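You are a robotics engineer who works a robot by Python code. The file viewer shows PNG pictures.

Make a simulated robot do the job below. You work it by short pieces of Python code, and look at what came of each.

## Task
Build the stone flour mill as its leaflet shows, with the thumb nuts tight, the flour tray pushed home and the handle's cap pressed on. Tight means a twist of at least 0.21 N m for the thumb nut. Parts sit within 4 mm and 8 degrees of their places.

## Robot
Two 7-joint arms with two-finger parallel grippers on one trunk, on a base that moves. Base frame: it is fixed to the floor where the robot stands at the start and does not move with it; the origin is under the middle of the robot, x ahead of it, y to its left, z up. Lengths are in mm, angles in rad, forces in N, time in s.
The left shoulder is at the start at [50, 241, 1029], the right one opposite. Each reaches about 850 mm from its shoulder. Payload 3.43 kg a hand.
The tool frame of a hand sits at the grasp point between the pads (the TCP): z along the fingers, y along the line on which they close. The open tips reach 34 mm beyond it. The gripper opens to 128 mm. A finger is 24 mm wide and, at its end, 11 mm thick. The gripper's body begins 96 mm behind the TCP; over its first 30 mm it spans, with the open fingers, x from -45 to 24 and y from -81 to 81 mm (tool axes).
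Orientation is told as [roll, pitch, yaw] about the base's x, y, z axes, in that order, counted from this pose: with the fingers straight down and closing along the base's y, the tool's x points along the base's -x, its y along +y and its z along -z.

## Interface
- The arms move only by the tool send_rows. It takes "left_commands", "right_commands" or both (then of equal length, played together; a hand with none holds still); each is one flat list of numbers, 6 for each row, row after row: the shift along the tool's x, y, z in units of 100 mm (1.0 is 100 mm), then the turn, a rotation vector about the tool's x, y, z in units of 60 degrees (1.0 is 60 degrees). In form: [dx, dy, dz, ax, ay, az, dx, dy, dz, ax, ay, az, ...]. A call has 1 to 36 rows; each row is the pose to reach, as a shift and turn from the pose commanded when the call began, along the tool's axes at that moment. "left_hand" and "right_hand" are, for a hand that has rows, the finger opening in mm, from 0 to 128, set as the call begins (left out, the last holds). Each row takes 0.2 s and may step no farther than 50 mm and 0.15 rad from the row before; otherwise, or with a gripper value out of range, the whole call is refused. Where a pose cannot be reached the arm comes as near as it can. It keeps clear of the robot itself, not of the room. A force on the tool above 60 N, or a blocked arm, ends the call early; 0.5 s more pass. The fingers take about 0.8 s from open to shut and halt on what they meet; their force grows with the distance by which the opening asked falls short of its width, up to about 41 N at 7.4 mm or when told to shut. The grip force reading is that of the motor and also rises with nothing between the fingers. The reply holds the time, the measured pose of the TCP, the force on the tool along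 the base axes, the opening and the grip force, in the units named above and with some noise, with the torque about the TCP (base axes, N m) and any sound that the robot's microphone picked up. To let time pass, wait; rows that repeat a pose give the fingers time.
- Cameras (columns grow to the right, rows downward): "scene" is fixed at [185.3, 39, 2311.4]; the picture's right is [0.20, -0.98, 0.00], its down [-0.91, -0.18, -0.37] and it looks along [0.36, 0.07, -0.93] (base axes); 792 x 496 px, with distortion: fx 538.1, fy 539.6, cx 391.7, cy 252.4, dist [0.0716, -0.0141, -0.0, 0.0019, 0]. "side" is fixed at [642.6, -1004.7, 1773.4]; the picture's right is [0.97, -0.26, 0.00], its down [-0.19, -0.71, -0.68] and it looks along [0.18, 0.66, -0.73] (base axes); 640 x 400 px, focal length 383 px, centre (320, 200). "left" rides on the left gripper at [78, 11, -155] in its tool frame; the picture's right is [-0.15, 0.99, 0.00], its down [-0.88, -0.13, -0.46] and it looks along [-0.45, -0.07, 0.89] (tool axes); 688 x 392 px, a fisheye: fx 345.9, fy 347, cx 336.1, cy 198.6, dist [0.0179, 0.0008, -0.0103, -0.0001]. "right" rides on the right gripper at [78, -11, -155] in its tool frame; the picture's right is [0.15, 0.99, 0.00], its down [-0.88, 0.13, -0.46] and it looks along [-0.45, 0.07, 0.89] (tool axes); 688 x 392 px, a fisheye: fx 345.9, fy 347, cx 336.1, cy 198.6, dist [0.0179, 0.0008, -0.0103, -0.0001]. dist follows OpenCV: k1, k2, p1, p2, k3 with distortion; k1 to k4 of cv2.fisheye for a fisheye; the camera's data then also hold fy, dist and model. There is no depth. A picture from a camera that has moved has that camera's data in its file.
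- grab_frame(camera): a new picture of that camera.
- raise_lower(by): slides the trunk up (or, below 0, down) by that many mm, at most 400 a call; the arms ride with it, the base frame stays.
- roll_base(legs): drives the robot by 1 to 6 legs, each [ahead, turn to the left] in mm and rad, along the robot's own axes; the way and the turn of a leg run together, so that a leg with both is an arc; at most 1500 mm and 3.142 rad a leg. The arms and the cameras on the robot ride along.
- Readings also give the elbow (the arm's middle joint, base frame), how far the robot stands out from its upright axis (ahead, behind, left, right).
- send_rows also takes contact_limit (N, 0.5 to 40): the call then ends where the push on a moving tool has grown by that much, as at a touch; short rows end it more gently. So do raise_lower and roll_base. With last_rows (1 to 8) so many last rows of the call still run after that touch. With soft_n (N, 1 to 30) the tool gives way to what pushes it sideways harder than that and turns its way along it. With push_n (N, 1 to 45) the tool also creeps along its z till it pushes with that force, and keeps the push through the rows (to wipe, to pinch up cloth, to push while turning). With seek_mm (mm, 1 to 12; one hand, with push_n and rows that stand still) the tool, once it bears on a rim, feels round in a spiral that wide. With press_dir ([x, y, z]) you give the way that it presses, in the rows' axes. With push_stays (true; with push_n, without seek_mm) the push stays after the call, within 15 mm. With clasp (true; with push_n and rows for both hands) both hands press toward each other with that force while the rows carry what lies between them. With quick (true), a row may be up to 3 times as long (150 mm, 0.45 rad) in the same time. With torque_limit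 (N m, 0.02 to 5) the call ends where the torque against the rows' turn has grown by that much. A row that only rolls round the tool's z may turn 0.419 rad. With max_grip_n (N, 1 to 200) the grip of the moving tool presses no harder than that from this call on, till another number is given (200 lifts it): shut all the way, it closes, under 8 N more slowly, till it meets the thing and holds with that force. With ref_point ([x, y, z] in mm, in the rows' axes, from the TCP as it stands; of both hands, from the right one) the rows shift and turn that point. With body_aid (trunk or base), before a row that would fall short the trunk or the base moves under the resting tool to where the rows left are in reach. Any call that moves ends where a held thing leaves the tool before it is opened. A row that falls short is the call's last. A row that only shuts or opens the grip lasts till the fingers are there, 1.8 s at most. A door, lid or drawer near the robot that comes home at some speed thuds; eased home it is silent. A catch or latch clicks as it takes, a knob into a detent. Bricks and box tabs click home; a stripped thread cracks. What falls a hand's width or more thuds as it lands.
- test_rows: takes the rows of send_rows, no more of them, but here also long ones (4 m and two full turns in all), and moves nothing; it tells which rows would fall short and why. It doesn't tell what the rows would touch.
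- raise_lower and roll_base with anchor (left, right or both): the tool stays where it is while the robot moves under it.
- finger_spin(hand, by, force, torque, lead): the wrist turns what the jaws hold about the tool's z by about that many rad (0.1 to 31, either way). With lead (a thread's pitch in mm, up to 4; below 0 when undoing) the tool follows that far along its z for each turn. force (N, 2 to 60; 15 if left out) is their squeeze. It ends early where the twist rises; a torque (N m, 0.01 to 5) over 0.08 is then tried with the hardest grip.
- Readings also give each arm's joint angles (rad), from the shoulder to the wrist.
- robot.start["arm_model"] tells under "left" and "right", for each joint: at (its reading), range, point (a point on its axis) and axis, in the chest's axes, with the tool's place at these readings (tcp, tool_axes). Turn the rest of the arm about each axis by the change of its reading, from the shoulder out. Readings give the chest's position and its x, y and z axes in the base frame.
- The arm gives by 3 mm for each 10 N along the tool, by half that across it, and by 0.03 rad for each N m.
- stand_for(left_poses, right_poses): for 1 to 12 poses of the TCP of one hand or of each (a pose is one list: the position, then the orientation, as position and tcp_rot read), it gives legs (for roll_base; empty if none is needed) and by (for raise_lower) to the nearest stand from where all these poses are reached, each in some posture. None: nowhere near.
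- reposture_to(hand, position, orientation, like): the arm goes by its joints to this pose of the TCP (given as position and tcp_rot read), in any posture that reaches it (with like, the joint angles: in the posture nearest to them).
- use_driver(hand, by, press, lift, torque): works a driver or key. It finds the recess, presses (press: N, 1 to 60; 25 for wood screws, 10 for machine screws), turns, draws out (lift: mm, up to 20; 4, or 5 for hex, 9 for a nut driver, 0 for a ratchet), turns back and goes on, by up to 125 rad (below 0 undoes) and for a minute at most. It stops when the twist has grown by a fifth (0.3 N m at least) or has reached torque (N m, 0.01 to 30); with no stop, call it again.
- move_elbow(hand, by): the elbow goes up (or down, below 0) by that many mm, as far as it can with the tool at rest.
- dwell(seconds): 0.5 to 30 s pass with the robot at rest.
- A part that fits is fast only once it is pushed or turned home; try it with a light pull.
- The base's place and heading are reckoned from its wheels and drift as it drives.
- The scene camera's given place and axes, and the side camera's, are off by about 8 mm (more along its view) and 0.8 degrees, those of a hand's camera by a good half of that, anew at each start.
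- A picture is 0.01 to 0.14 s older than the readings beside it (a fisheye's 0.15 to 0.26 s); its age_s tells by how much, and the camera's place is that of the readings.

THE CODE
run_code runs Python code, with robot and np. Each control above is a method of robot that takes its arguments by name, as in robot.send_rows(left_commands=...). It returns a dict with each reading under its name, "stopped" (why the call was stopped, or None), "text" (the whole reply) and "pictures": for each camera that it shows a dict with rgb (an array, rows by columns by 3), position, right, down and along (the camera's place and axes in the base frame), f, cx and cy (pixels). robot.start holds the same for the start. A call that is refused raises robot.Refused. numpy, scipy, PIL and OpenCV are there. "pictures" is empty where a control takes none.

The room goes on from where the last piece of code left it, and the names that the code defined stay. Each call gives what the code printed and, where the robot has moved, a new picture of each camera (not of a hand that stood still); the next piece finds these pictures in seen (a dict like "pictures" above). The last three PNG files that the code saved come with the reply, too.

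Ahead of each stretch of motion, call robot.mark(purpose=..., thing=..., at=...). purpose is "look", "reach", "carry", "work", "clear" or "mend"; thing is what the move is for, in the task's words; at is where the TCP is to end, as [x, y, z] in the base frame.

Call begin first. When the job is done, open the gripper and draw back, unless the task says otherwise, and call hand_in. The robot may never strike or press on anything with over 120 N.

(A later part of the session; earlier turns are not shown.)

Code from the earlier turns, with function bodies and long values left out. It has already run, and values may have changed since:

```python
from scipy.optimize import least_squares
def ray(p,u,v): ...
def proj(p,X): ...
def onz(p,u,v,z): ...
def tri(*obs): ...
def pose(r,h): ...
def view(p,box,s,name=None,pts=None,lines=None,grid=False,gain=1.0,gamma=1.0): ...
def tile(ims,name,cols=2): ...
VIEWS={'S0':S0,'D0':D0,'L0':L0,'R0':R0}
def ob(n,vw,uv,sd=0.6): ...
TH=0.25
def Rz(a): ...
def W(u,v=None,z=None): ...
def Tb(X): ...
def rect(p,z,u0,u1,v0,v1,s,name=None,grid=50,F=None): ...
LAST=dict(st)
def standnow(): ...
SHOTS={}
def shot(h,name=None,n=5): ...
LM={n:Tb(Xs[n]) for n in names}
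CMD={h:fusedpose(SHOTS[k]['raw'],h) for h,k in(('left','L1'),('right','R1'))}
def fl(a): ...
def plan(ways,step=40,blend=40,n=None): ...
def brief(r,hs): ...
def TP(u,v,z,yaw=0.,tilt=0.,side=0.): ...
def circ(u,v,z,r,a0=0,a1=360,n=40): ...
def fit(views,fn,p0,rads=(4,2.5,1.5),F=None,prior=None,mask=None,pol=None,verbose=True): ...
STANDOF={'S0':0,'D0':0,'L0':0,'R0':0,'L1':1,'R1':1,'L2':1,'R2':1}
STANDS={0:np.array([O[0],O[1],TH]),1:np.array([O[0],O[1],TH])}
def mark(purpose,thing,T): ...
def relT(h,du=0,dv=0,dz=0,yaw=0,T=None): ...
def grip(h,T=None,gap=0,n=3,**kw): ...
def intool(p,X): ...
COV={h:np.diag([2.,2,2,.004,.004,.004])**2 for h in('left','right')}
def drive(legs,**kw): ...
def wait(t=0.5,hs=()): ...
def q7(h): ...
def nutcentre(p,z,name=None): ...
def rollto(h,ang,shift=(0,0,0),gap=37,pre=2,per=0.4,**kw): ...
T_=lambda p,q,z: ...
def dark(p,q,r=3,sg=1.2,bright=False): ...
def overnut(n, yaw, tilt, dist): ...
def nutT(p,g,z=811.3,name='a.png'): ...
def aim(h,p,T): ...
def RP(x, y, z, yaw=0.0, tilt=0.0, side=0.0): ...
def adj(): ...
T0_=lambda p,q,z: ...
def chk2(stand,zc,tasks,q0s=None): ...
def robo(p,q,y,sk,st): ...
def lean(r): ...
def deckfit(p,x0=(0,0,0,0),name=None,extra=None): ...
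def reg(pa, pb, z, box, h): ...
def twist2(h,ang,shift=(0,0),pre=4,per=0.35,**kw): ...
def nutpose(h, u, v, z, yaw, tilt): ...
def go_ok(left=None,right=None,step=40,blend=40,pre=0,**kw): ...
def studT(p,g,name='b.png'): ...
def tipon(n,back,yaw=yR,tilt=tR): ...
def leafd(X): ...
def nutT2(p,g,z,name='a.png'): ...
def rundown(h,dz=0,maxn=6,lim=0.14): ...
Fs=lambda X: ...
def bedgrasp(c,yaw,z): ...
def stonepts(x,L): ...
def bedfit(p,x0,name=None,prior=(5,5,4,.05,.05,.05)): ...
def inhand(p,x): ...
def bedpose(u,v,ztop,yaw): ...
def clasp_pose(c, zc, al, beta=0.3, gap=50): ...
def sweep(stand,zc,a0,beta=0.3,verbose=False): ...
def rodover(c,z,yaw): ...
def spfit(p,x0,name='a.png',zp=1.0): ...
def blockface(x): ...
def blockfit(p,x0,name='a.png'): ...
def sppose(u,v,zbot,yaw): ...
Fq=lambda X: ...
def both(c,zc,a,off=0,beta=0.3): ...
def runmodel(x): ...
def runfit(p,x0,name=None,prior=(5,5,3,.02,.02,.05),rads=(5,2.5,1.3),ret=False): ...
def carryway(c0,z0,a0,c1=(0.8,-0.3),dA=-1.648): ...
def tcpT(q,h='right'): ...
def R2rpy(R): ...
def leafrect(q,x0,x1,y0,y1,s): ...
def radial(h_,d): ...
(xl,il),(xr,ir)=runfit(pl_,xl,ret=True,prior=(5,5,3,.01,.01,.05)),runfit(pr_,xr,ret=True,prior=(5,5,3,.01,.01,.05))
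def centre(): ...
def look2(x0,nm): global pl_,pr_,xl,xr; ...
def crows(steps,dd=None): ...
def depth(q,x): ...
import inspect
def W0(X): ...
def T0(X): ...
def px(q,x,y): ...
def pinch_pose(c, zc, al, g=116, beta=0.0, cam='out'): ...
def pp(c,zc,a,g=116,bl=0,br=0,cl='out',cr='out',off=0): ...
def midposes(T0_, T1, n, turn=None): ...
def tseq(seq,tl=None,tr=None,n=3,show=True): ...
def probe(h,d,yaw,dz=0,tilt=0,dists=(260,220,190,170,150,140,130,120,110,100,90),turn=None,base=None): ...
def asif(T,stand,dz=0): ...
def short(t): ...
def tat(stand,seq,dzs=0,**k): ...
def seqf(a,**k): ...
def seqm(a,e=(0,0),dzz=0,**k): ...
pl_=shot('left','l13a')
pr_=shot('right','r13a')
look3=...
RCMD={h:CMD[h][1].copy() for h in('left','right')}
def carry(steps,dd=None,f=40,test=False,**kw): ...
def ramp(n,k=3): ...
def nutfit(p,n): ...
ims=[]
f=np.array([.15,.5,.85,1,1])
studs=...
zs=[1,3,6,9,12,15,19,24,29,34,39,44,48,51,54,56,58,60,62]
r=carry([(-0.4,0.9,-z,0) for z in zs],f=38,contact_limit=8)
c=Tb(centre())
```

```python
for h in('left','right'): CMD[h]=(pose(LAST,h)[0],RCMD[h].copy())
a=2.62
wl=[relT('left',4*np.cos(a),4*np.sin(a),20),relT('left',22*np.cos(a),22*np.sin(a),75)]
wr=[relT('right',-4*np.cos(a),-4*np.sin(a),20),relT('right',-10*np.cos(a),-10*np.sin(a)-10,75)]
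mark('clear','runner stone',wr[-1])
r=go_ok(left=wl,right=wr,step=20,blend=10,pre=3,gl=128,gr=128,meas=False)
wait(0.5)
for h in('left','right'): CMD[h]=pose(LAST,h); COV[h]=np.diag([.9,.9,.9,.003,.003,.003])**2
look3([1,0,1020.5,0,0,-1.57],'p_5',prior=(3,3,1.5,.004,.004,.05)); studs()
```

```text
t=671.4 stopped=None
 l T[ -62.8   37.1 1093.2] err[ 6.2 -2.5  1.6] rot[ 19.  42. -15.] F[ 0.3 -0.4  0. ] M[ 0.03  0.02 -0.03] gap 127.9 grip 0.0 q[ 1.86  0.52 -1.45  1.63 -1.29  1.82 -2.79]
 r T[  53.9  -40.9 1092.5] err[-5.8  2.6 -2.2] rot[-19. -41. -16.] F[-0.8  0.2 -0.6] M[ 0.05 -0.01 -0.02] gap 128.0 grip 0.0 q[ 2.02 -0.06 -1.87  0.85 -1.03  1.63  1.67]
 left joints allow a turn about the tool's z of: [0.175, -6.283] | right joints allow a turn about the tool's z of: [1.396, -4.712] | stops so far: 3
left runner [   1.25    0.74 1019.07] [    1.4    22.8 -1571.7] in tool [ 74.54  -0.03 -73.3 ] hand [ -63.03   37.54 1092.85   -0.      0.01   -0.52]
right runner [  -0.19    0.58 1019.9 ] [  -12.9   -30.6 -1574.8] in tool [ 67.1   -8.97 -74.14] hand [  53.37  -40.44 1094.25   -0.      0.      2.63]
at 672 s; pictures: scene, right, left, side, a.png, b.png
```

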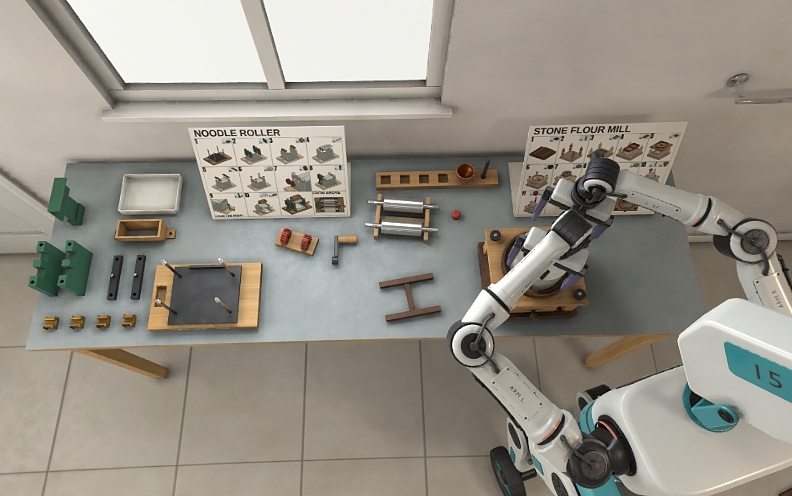

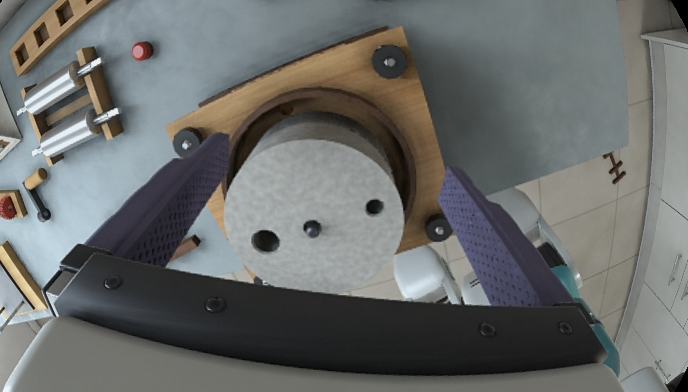

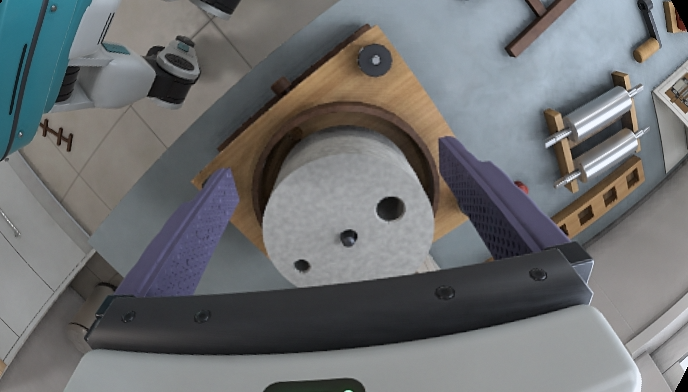

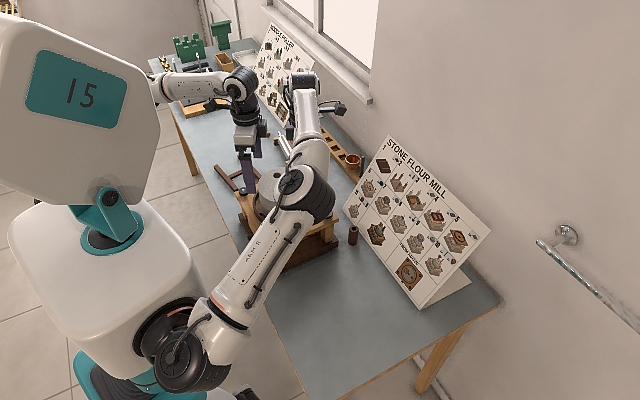

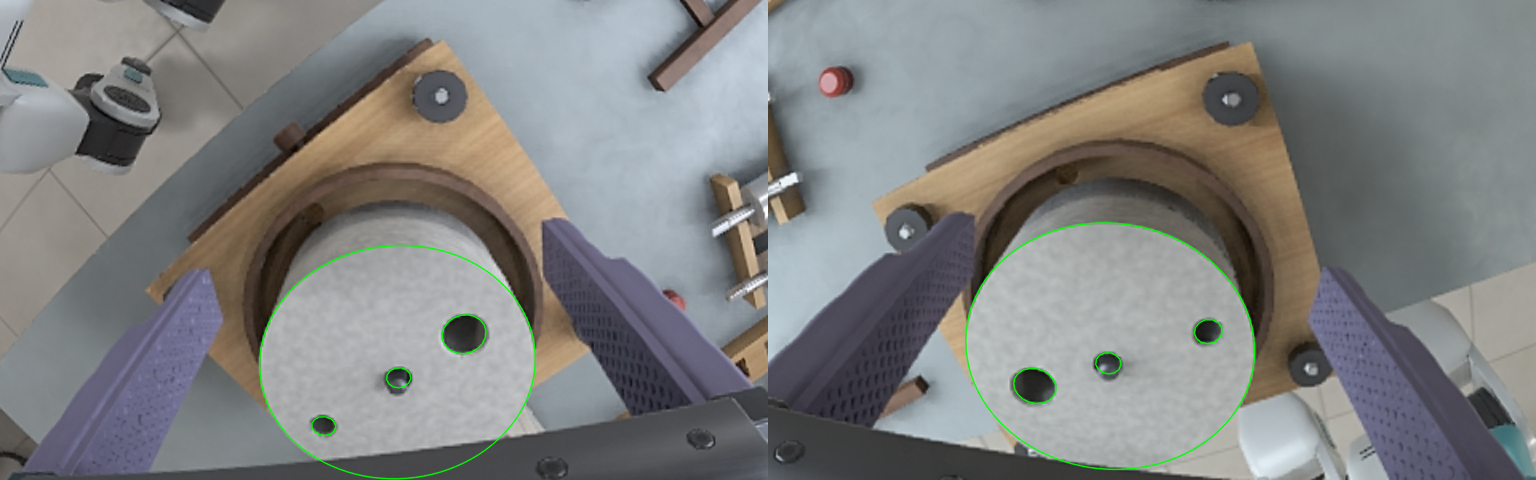

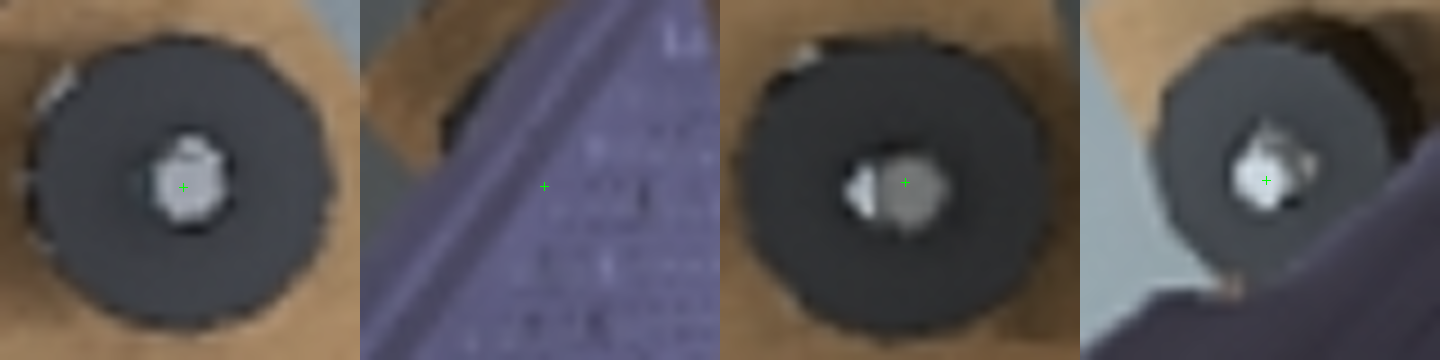

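```python
def holefit(p,c,r,prior=(3,3,.05,1)):
    x=fit([p],lambda x:circ(x[0],x[1],x[2],x[3],n=20),np.array([*c,r],float),prior=prior,rads=(3,2,1.2),verbose=False); return x,proj(p,W(x[:3]))[0]
for v,p in(('l13b',pl_),('r13b',pr_)): VIEWS[v]=p; STANDOF[v]=13
for n,c,r_ in(('hs',(0.5,-49.7,1020),6.5),('hb',(0.5,40.5,1020),10.8)):
    o=[]
    for v in('l13b','r13b'):
        x,q=holefit(VIEWS[v],c,r_); print(n,v,x); o.append((VIEWS[v],*q)); ob(n,v,q,0.4)
    X,e=tri(*o); print(n,Tb(X),e)
f=lambda x,y,n,p:(round(proj(p,W(LM[n]))[0][0]-20)+(x+.5)/9-.5,round(proj(p,W(LM[n]))[0][1]-20)+(y+.5)/9-.5)
ob('studNL','l13b',f(189,182,'studNL',pl_)); ob('studFR','r13b',f(912-720,191,'studFR',pr_)); ob('studFL','r13b',f(1261-1080,179,'studFL',pr_))
adj(); print(LM['hs'],LM['hb'])
a=rect(SHOTS['p_4l'],12,-950,-550,-1350,-950,1.6); b=rect(SHOTS['p_4r'],12,-950,-550,-1350,-950,1.6)
tile([a,b],'a.png')
view(SHOTS['p_hl'],(440,70,688,200),6,'b.png',gamma=0.6)
```

```text
hs l13b [  -0.19  -48.41 1020.      6.09]
hs r13b [  -0.33  -49.42 1020.      6.16]
hs [  -0.21  -49.03 1019.7 ] [0.5, 0.5]
hb l13b [   0.73   41.08 1020.     10.55]
hb r13b [   0.46   40.52 1020.     10.38]
hb [   0.57   40.82 1019.95] [0.3, 0.3]
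rms 0.56 fing [11.62 33.46]
 outlier l8a baseNL [ 4.19 -1.53]
 outlier r8a baseNR [2.76 3.15]
O [ 758.98 -232.69    0.  ] TH 0.3016 stand [-456.32 -207.55    0.29]
[  -0.01  -49.31 1019.67] [   0.82   40.51 1019.9 ]
at 672 s; pictures: a.png, b.png
```

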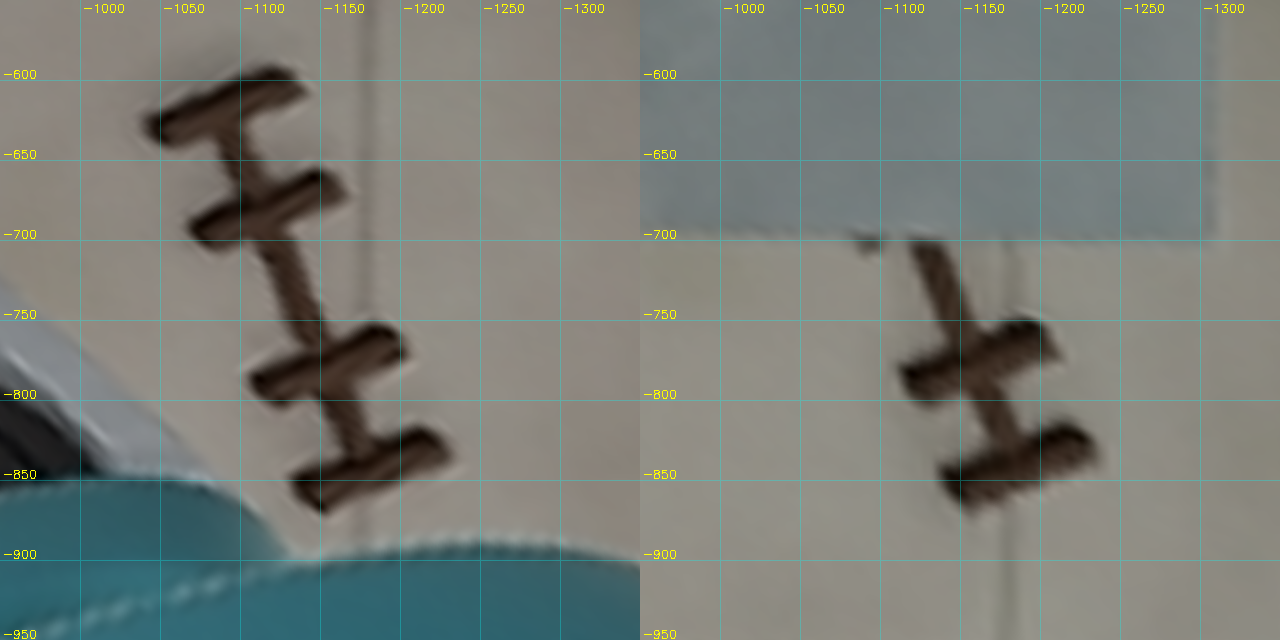

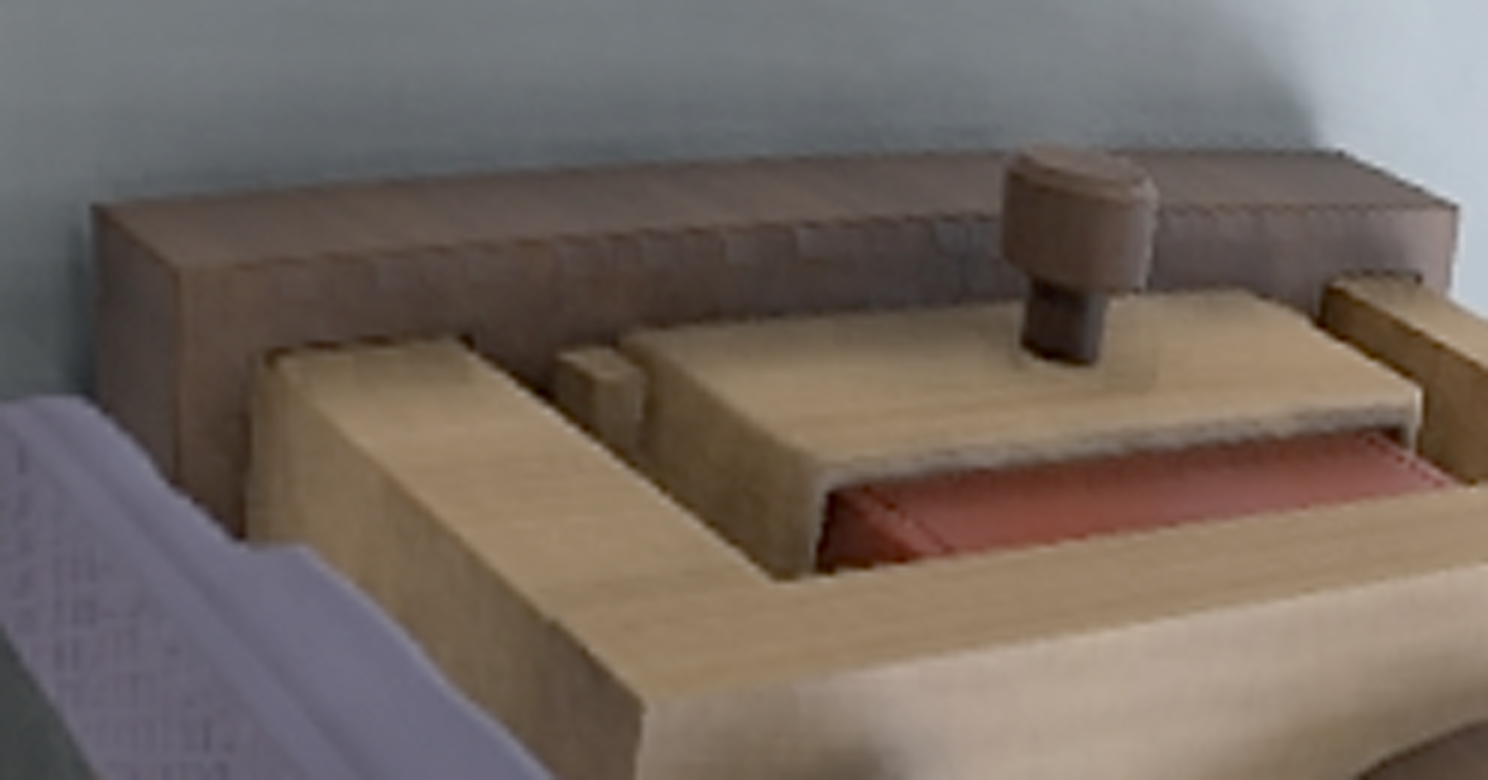

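```python
p=SHOTS['p_hl']; f=lambda x,y:(440+(x+.5)/6-.5,70+(y+.5)/6-.5)
for n,q in(('tray front right foot',(617,340)),('tray front left foot',(1235,290)),('post NR foot',(465,338)),('base edge',(178,268)),('rail end',(580,352))): print(n,Tb(onz(p,*f(*q),832.2)))
for u in(-102,): 
    o,d=ray(p,*f(1085,170)); 
    o,d=Tb(o),d@Rz(TH); t=(0-o[1])/d[1]; print('knob end',o+d*t)
st=standnow(); print(st)
def roll(st,legs):
    x,y,a=st; out=[]
    for s,t in legs:
        for i in range(10):
            x+=s/10*np.cos(a+t/20); y+=s/10*np.sin(a+t/20); a+=t/10; out.append((x,y,a))
    return np.array(out)
def solve_legs(goal,s1=50,s3=60):
    f=lambda z:(roll(st,[[s1,z[0]],[z[1],0],[s3,z[2]]])[-1]-goal)*[1,1,200]
    z=least_squares(f,[1.1,200,-2]).x; return [[s1,z[0]],[z[1],0],[s3,z[2]]]
LEG=solve_legs(np.array([-402,70,-0.7]),30,30); print(LEG,roll(st,LEG)[[9,19,24,29]])
goal=(-402,70,-0.7)
chk2(goal,1170,[('pin','left',(339,87,918),4.6),('pin up','left',(339,87,1030),4.6),('hs','left',(0,-50,1140),3.3),('hs','left',(0,-50,1090),3.3),('hop','left',(340,147,865),4.2),('hb','left',(0,40,1070),3.0),('sleeve','left',(162,-131,880),3.0),('cap','left',(218,180,838),3.5),('cap on','left',(0,-50,1130),3.0)])
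```

```text
tray front right foot [-99.25 -61.55 832.2 ]
tray front left foot [-100.59   62.15  832.2 ]
post NR foot [-101.33  -84.95  832.2 ]
base edge [-113.71 -124.69  832.2 ]
rail end [-98.05 -67.29 832.2 ]
knob end [-126.28    0.    854.28]
[-456.32 -207.55    0.29]
[[30, np.float64(1.2183484053666627)], [np.float64(246.25206909502606), 0], [30, np.float64(-2.211788637267852)]] [[-438.85 -185.42    1.51]
 [-424.32   60.41    1.51]
 [-416.12   72.09    0.41]
 [-402.     70.     -0.7 ]]
pin       l [ 1.6   0.91 -1.69  0.92 -1.5   1.5   2.17] 0.0 0.00 elbow [  99.  267. 1173.]
pin up    l [ 1.8   0.87 -1.65  0.85 -1.52  1.73  2.14] 0.0 0.00 elbow [  97.  258. 1217.]
hs        l [ 2.1   0.72 -1.54  1.85 -1.07  1.81  2.06] 0.0 0.00 elbow [  76.  229. 1295.]
hs        l [ 2.    0.75 -1.57  1.95 -1.16  1.73  2.08] 0.0 0.00 elbow [  85.  233. 1270.]
hop       l [ 1.5   1.03 -1.71  0.97 -1.49  1.38  1.69] 0.0 0.00 elbow [  90.  306. 1155.]
hb        l [ 1.92  1.06 -1.45  2.22 -1.17  1.8   1.77] 0.0 0.00 elbow [  80.  320. 1231.]
sleeve    l [ 1.53  0.56 -1.69  1.27 -1.56  1.43  1.27] 0.0 0.00 elbow [  96.  159. 1157.]
cap       l [ 1.48  1.4  -1.77  1.67 -1.62  1.29  1.34] 0.0 0.00 elbow [  41.  407. 1159.]
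cap on    l [ 2.06  0.72 -1.52  1.87 -1.1   1.81  1.77] 0.0 0.00 elbow [  79.  229. 1287.]
at 672 s; pictures: none, as the robot has not moved
```

```python
def arc(T0_,T1,turn,n=4,via=None):
    return midposes(T0_,T1,n,turn)
Lt=RP(345,277,1120,1.8); Rt=RP(335,-260,1105,2.4)
wl=[TP(-110,85,1105,-0.1)]; wl+=midposes(wl[0],Lt,3,1)
wr=[TP(20,-170,1100,2.63),Rt]
pl=plan({'left':wl,'right':wr},40,30); print(len(pl['left']))
mark('reach','handle pin',W(339,87,918))
r=go_ok(left=wl,right=wr,step=40,blend=30,gl=40,gr=60)
if not r['stopped']:
    r=drive([fl(l) for l in LEG]); print(lean(r),r['text'][-200:])
    wait(0.5,['left','right']); pl_=shot('left','l14a')
    view(pl_,(0,0,688,330),2.2,'a.png',pts=[W(LM[n]) for n in('studNL','studNR','studFL','studFR','rod','grip','cap','pin','hopper','hs','hb','leafBL')])
```

```text
22
t=676.6 stopped=None
 l T[-207.5  156.  1120.2] err[-1.3 -1.4  0.2] rot[1. 2. 7.] F[-0.8  0.5 -0.7] M[-0.02  0.01  0.02] gap 40.4 grip 0.0 q[ 2.26  1.1  -1.72  2.05 -1.07  1.84 -0.33]
 r T[ -60.8 -359.9 1106.4] err[-0.4 -0.4  1.4] rot[ 0.  1. -6.] F[-0.7 -0.2  0.2] M[ 0.01 -0.03  0.03] gap 60.2 grip 0.0 q[ 2.38  1.06 -1.88  2.11 -1.04  1.72  1.77]
 left joints allow a turn about the tool's z of: [2.618, -3.491] | right joints allow a turn about the tool's z of: [1.396, -4.887] | stops so far: 3
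t 686.6 stopped None stand [-411.9    67.89   -0.68] chest z 1169.9
[] 0.2, -0.375]
stands out: [426.0, 280.0, 572.0, 569.0]
chest position: [344.8, -285.5, 1169.9]
chest axes: [[0.9295, -0.3689, -0.0001], [0.3689, 0.9295, 0.0001], [0.0001, -0.0002, 1.0]]
stops so far: 3
at 687 s; pictures: scene, right, left, side, a.png
```

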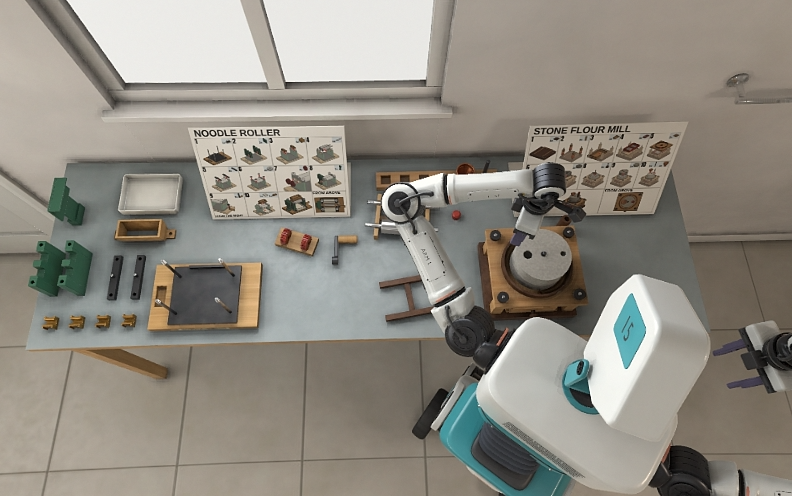

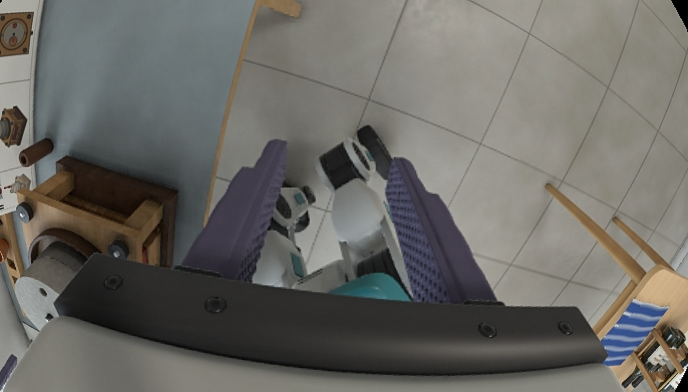

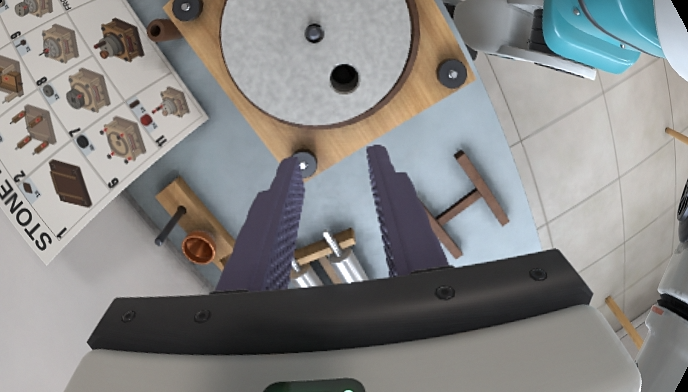

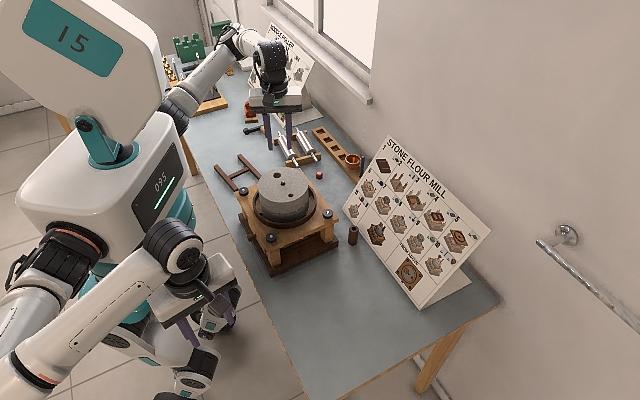

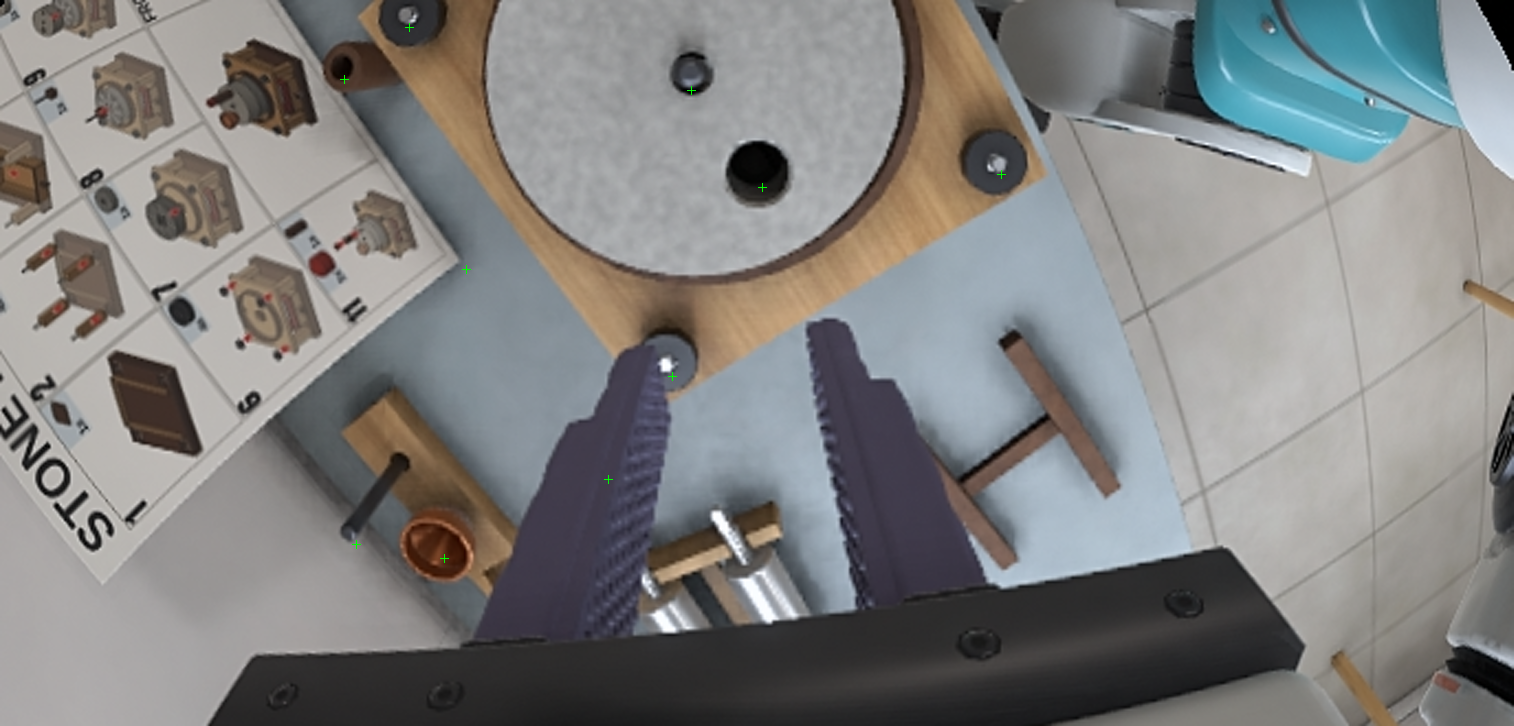

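```python
STANDS[14]=STANDS[13].copy(); VIEWS['l14a']=pl_; STANDOF['l14a']=14
f=lambda x,y,s=2.2,x0=0,y0=0:(x0+(x+.5)/s-.5,y0+(y+.5)/s-.5)
for n,q in(('studFR',(407,15)),('studNL',(997,163)),('studFL',(667,365)),('rod',(690,74)),('hb',(758,174)),('grip',(343,68)),('pin',(348,533)),('hopper',(437,548))): ob(n,'l14a',f(*q))
adj(); print(LM['pin'],LM['hopper'],LM['grip'],LM['cap'])
p=VIEWS['l14a']
a=view(p,(145,165,235,275),7,gamma=.8); b=view(p,(90,0,200,140),5.5,gamma=.9)
tile([a,b],'a.png')
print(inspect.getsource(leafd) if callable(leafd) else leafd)
```

```text
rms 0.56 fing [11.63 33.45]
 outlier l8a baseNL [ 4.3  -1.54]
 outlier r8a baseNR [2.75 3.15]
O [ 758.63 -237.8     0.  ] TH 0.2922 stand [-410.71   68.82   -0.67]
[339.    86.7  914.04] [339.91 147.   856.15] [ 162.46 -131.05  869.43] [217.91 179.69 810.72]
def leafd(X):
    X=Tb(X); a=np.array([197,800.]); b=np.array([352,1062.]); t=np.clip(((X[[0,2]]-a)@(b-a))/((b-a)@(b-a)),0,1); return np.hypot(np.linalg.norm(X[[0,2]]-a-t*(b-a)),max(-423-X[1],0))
at 687 s; pictures: a.png
```

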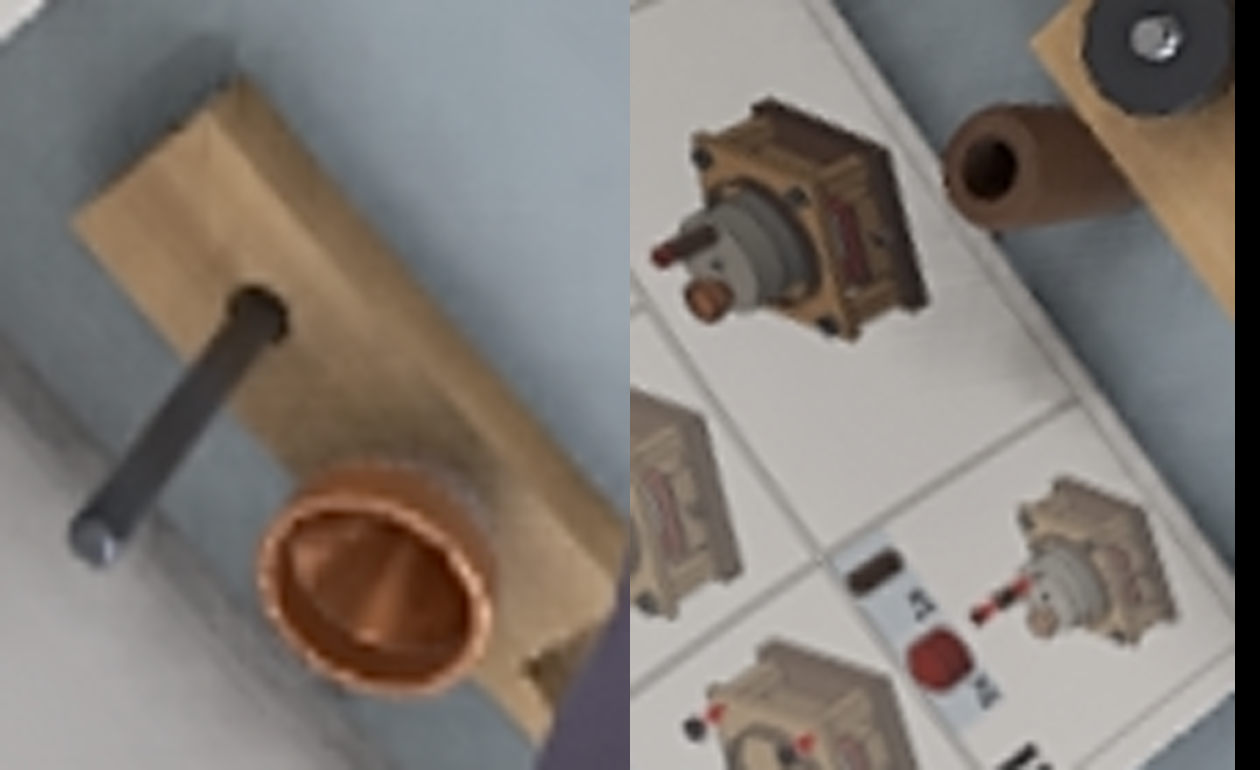

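```python
p=SHOTS['g_r']; S=STANDS[12]
def Tk(S,X): return (np.array(X,float)-np.array([S[0],S[1],0]))@Rz(S[2])
for q in((1107,340),(1140,450),(1172,560)): print('floor',Tk(S,onz(p,q[0]/2,q[1]/2,0)))
ps=SHOTS['s_g']; pd=SHOTS['d_g']
for q in((1400,481),(1560,483)): print('scene floor',T0(onz(ps,q[0]/2,q[1]/2,0)))
for q in((140,326),(720,325),(1020,324),(1350,322)): print('table far edge',T0(onz(ps,q[0]/2,q[1]/2,797)))
# window sill's right end, both fixed cameras
X,e=tri((ps,905/2,226/2),(pd,884/2.4,246/2.4)); print('sill',T0(X),e)
X,e=tri((ps,1474/2,160/2),(pd,1362/2.4,563/2.4)); print('rail foot',T0(X),e)
a=view(ps,(400,70,560,190),5); b=view(pd,(320,70,420,190),5); tile([a,b],'a.png')
```

```text
floor [  396.14 -1142.22     0.  ]
floor [  374.18 -1499.12     0.  ]
floor [  365.04 -1992.15     0.  ]
scene floor [  404.08 -1035.94     0.  ]
scene floor [  383.55 -1379.19     0.  ]
table far edge [ 449.53 1378.25  797.  ]
table far edge [418.54 469.93 797.  ]
table far edge [398.22 -10.59 797.  ]
table far edge [ 374.54 -525.29  797.  ]
sill [ 423.16  198.41 1038.09] [0.2, 0.2]
rail foot [ 427.19 -535.06 1119.55] [2.3, 2.3]
at 687 s; pictures: a.png
```

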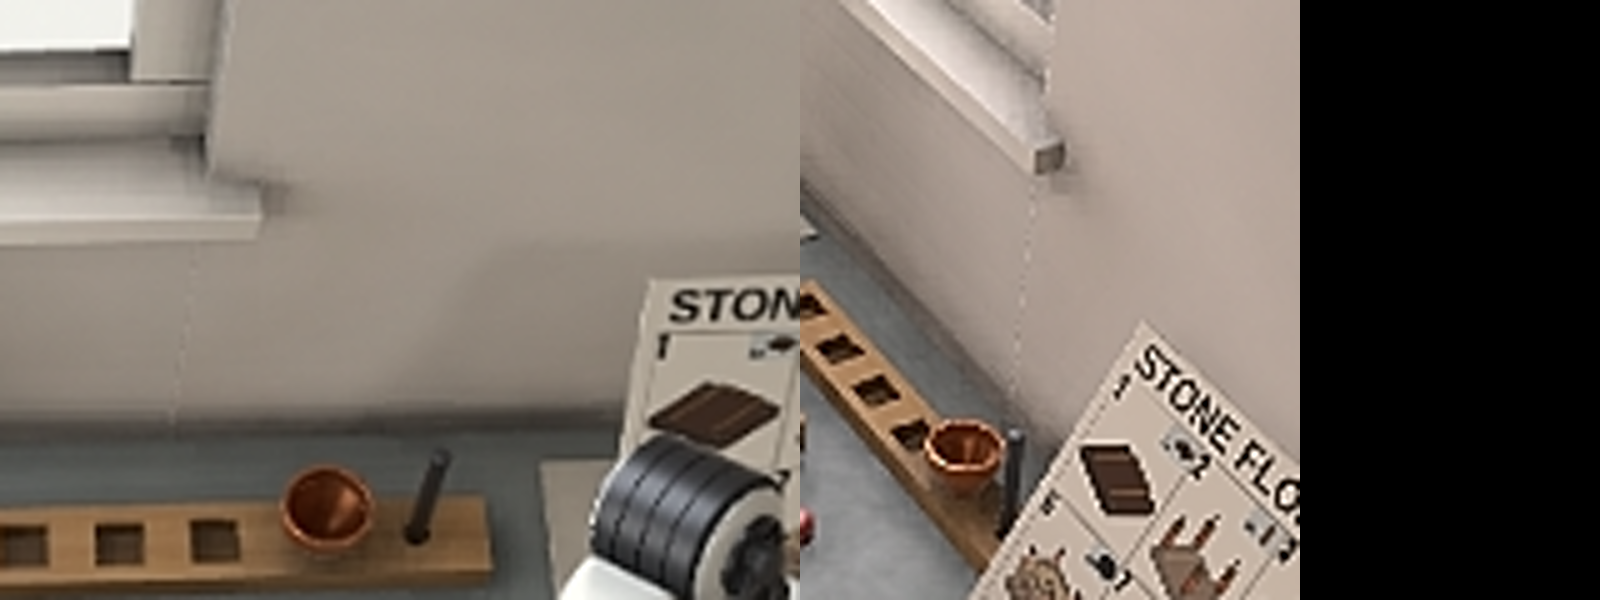

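```python
T=TP(338.5,87,958,0.85)
mark('reach','handle pin',TP(339,87,918,0.85))
r=go_ok(left=[TP(290,90,1095,0.88),TP(336,87,1010,0.85),T],step=40,blend=45,gl=34)
if not r['stopped']:
    wait(0.5,['left']); p=shot('left','pin_h')
    def rodmodel(p,top,bot,r):
        top,bot=np.array(top,float),np.array(bot,float); d=Tb(p['position'])-(top+bot)/2; n=np.cross(top-bot,d); n/=np.linalg.norm(n)
        return [np.linspace(top+s*r*n,bot+s*r*n,14) for s in(-1,1)]
    L=rodmodel(p,LM['pin'],(339,86.7,816),5)+circ(339,86.7,914,5,n=16)+circ(339,86.7,815.6,8,n=16)
    view(p,(230,60,480,260),5,'a.png',lines=[W(l) for l in L],gamma=.7)
```

```text
t=690.1 stopped=None
 l T[338.1  87.  957.6] err[-0.4  0.  -0.4] rot[1. 3. 6.] F[-0.4  0.5  0.8] M[-0.01  0.    0.03] gap 34.6 grip 0.1 q[ 1.71  0.79 -1.8   0.78 -1.41  1.55 -1.65]
 left joints allow a turn about the tool's z of: [1.222, -4.712] | stops so far: 3
at 691 s; pictures: scene, left, side, a.png
```

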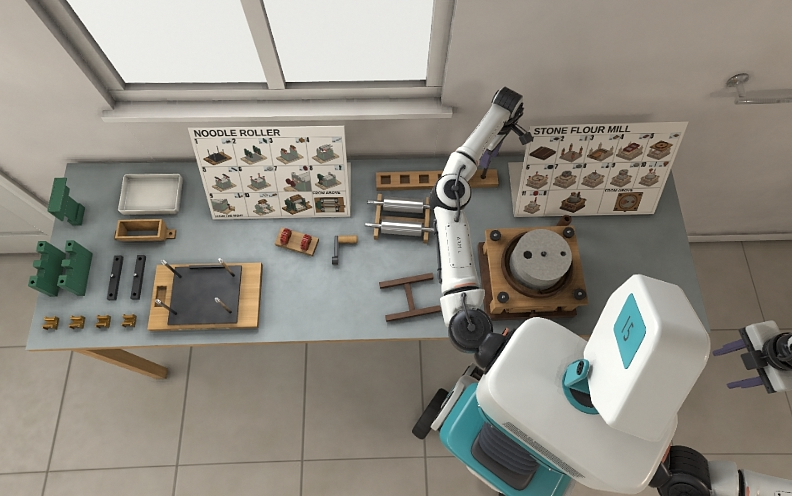

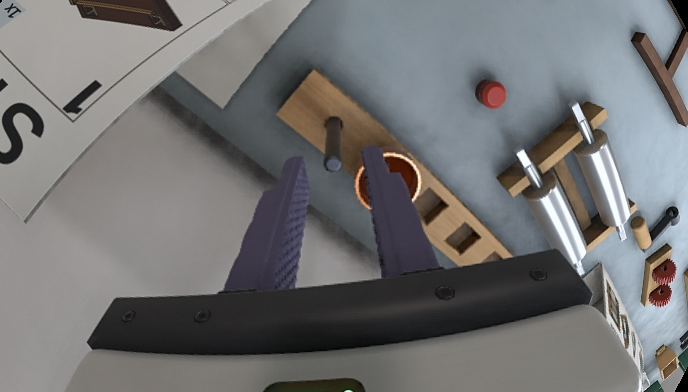

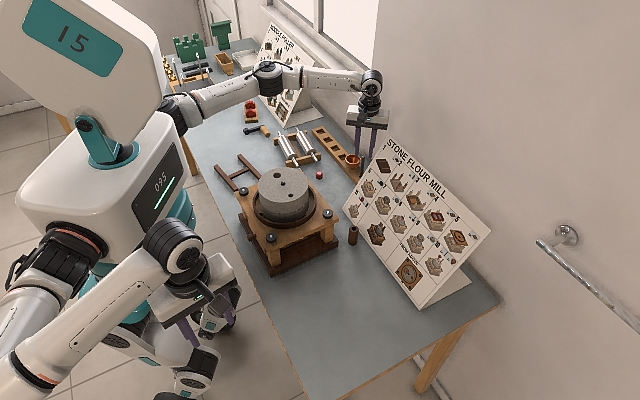

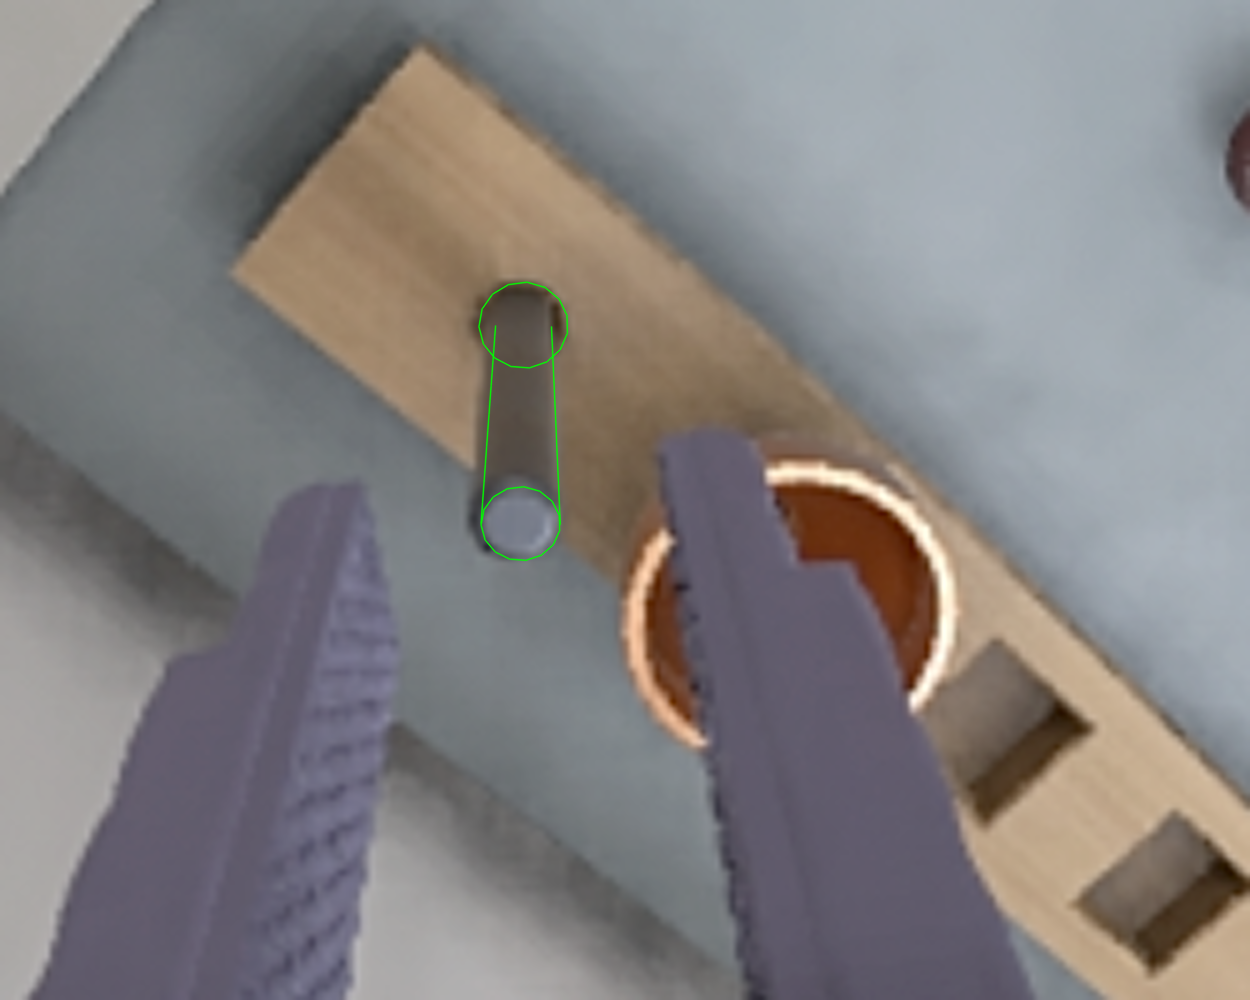

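```python
x,q=holefit(p,(339,86.7,914),5.3); print(x)
G=aim('left',p,TP(x[0],x[1],917,0.85))
r=go_ok(left=[relT('left',dz=25,T=G),G],step=9,blend=5,contact_limit=8)
if not r['stopped']:
    r=grip('left',n=2); wait(0.5); p=shot('left','pin_g'); brief(LAST,['left'])
    view(p,(230,60,480,260),5,'a.png',gamma=.7)
```

```text
[339.35  86.72 914.     4.4 ]
t=692.8 stopped=None
 l T[339.7  88.4 915.9] err[ 0.4  1.2 -1.9] rot[-1. -4.  1.] F[ 0.   0.4 -0.1] M[0.   0.   0.02] gap 34.6 grip 0.2 q[ 1.63  0.8  -1.8   0.79 -1.42  1.47 -1.65]
 left joints allow a turn about the tool's z of: [1.222, -4.712] | stops so far: 3
t=693.8 stopped=None
 l T[339.6  88.4 915.9] err[ 0.2  1.  -1.5] rot[-1. -4.  1.] F[-0.4 -0.1  0.2] M[ 0.03  0.03 -0.01] gap 10.8 grip 40.8 q[ 1.63  0.8  -1.8   0.79 -1.42  1.47 -1.65]
 left joints allow a turn about the tool's z of: [1.222, -4.712] | stops so far: 3
t=694.3 stopped=None
 l T[339.6  88.4 915.9] err[ 0.2  0.8 -1.2] rot[-1. -3.  0.] F[0.8 0.9 0.3] M[0.02 0.04 0.  ] gap 10.8 grip 41.0 q[ 1.63  0.8  -1.8   0.79 -1.42  1.47 -1.65]
 stops so far: 3
at 694 s; pictures: scene, left, side, a.png
```

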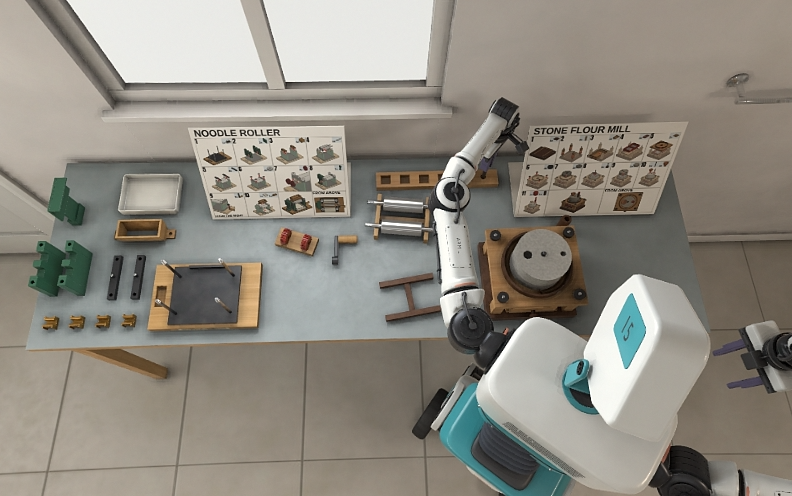

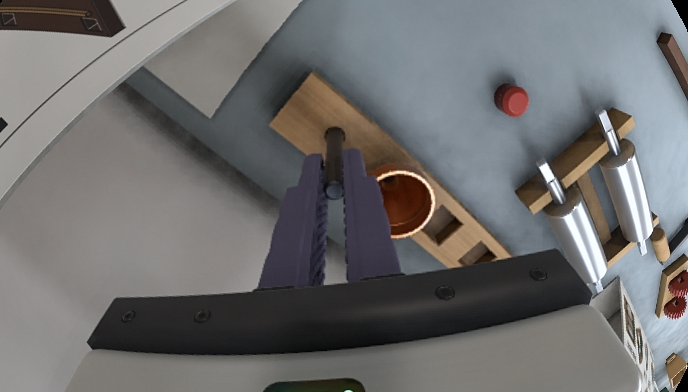

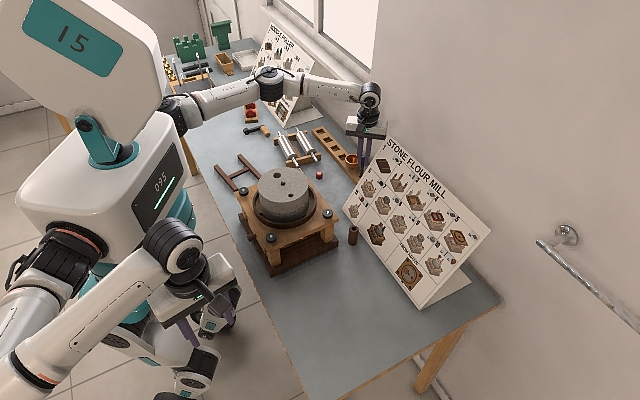

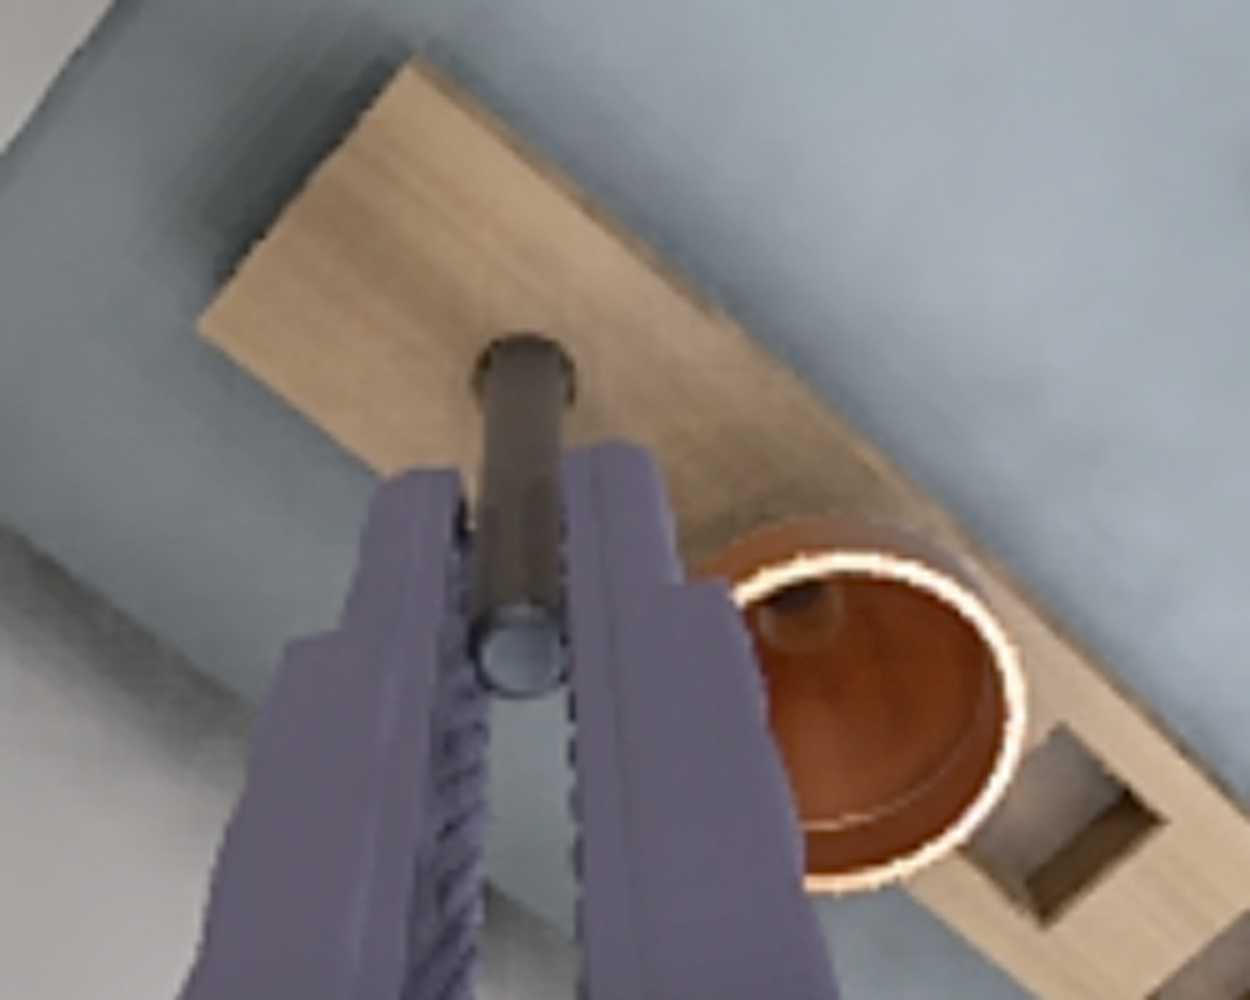

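```python
f=lambda x,y:(230+(x+.5)/5-.5,60+(y+.5)/5-.5)
print('top',intool(p,Tb(onz(p,*f(520,656),914))),'at rack',intool(p,Tb(onz(p,*f(524,378),815.6))))
hs=LM['hs']; T=TP(hs[0]+1,hs[1]+1,1147,0.6)
mark('carry','handle pin',TP(hs[0],hs[1],1110,0.6))
r=go_ok(left=[relT('left',dz=60),TP(250,75,1095,0.8),TP(90,5,1162,0.68),TP(10,-43,1160,0.6),T],step=35,blend=25)
if not r['stopped']:
    wait(0.5,['left']); p=shot('left','pin_o')
    view(p,(250,60,420,220),6,'a.png',gamma=.8,lines=[W(l) for l in circ(hs[0],hs[1],1020,6.2,n=16)+circ(LM['hb'][0],LM['hb'][1],1020,10.5,n=16)])
```

```text
top [-0.65 -0.33 -1.89] at rack [  -1.45   -0.23 -100.29]
t=698.0 stopped=None
 l T[   0.5  -47.3 1147. ] err[-0.6  0.8  0. ] rot[ 5. -0. -0.] F[ 0.5  0.7 -0.6] M[ 0.03 -0.01  0.01] gap 10.8 grip 40.7 q[ 2.19  0.67 -1.65  1.77 -1.03  1.77 -0.73]
 left joints allow a turn about the tool's z of: [2.269, -4.189] | stops so far: 3
at 699 s; pictures: scene, left, side, a.png
```

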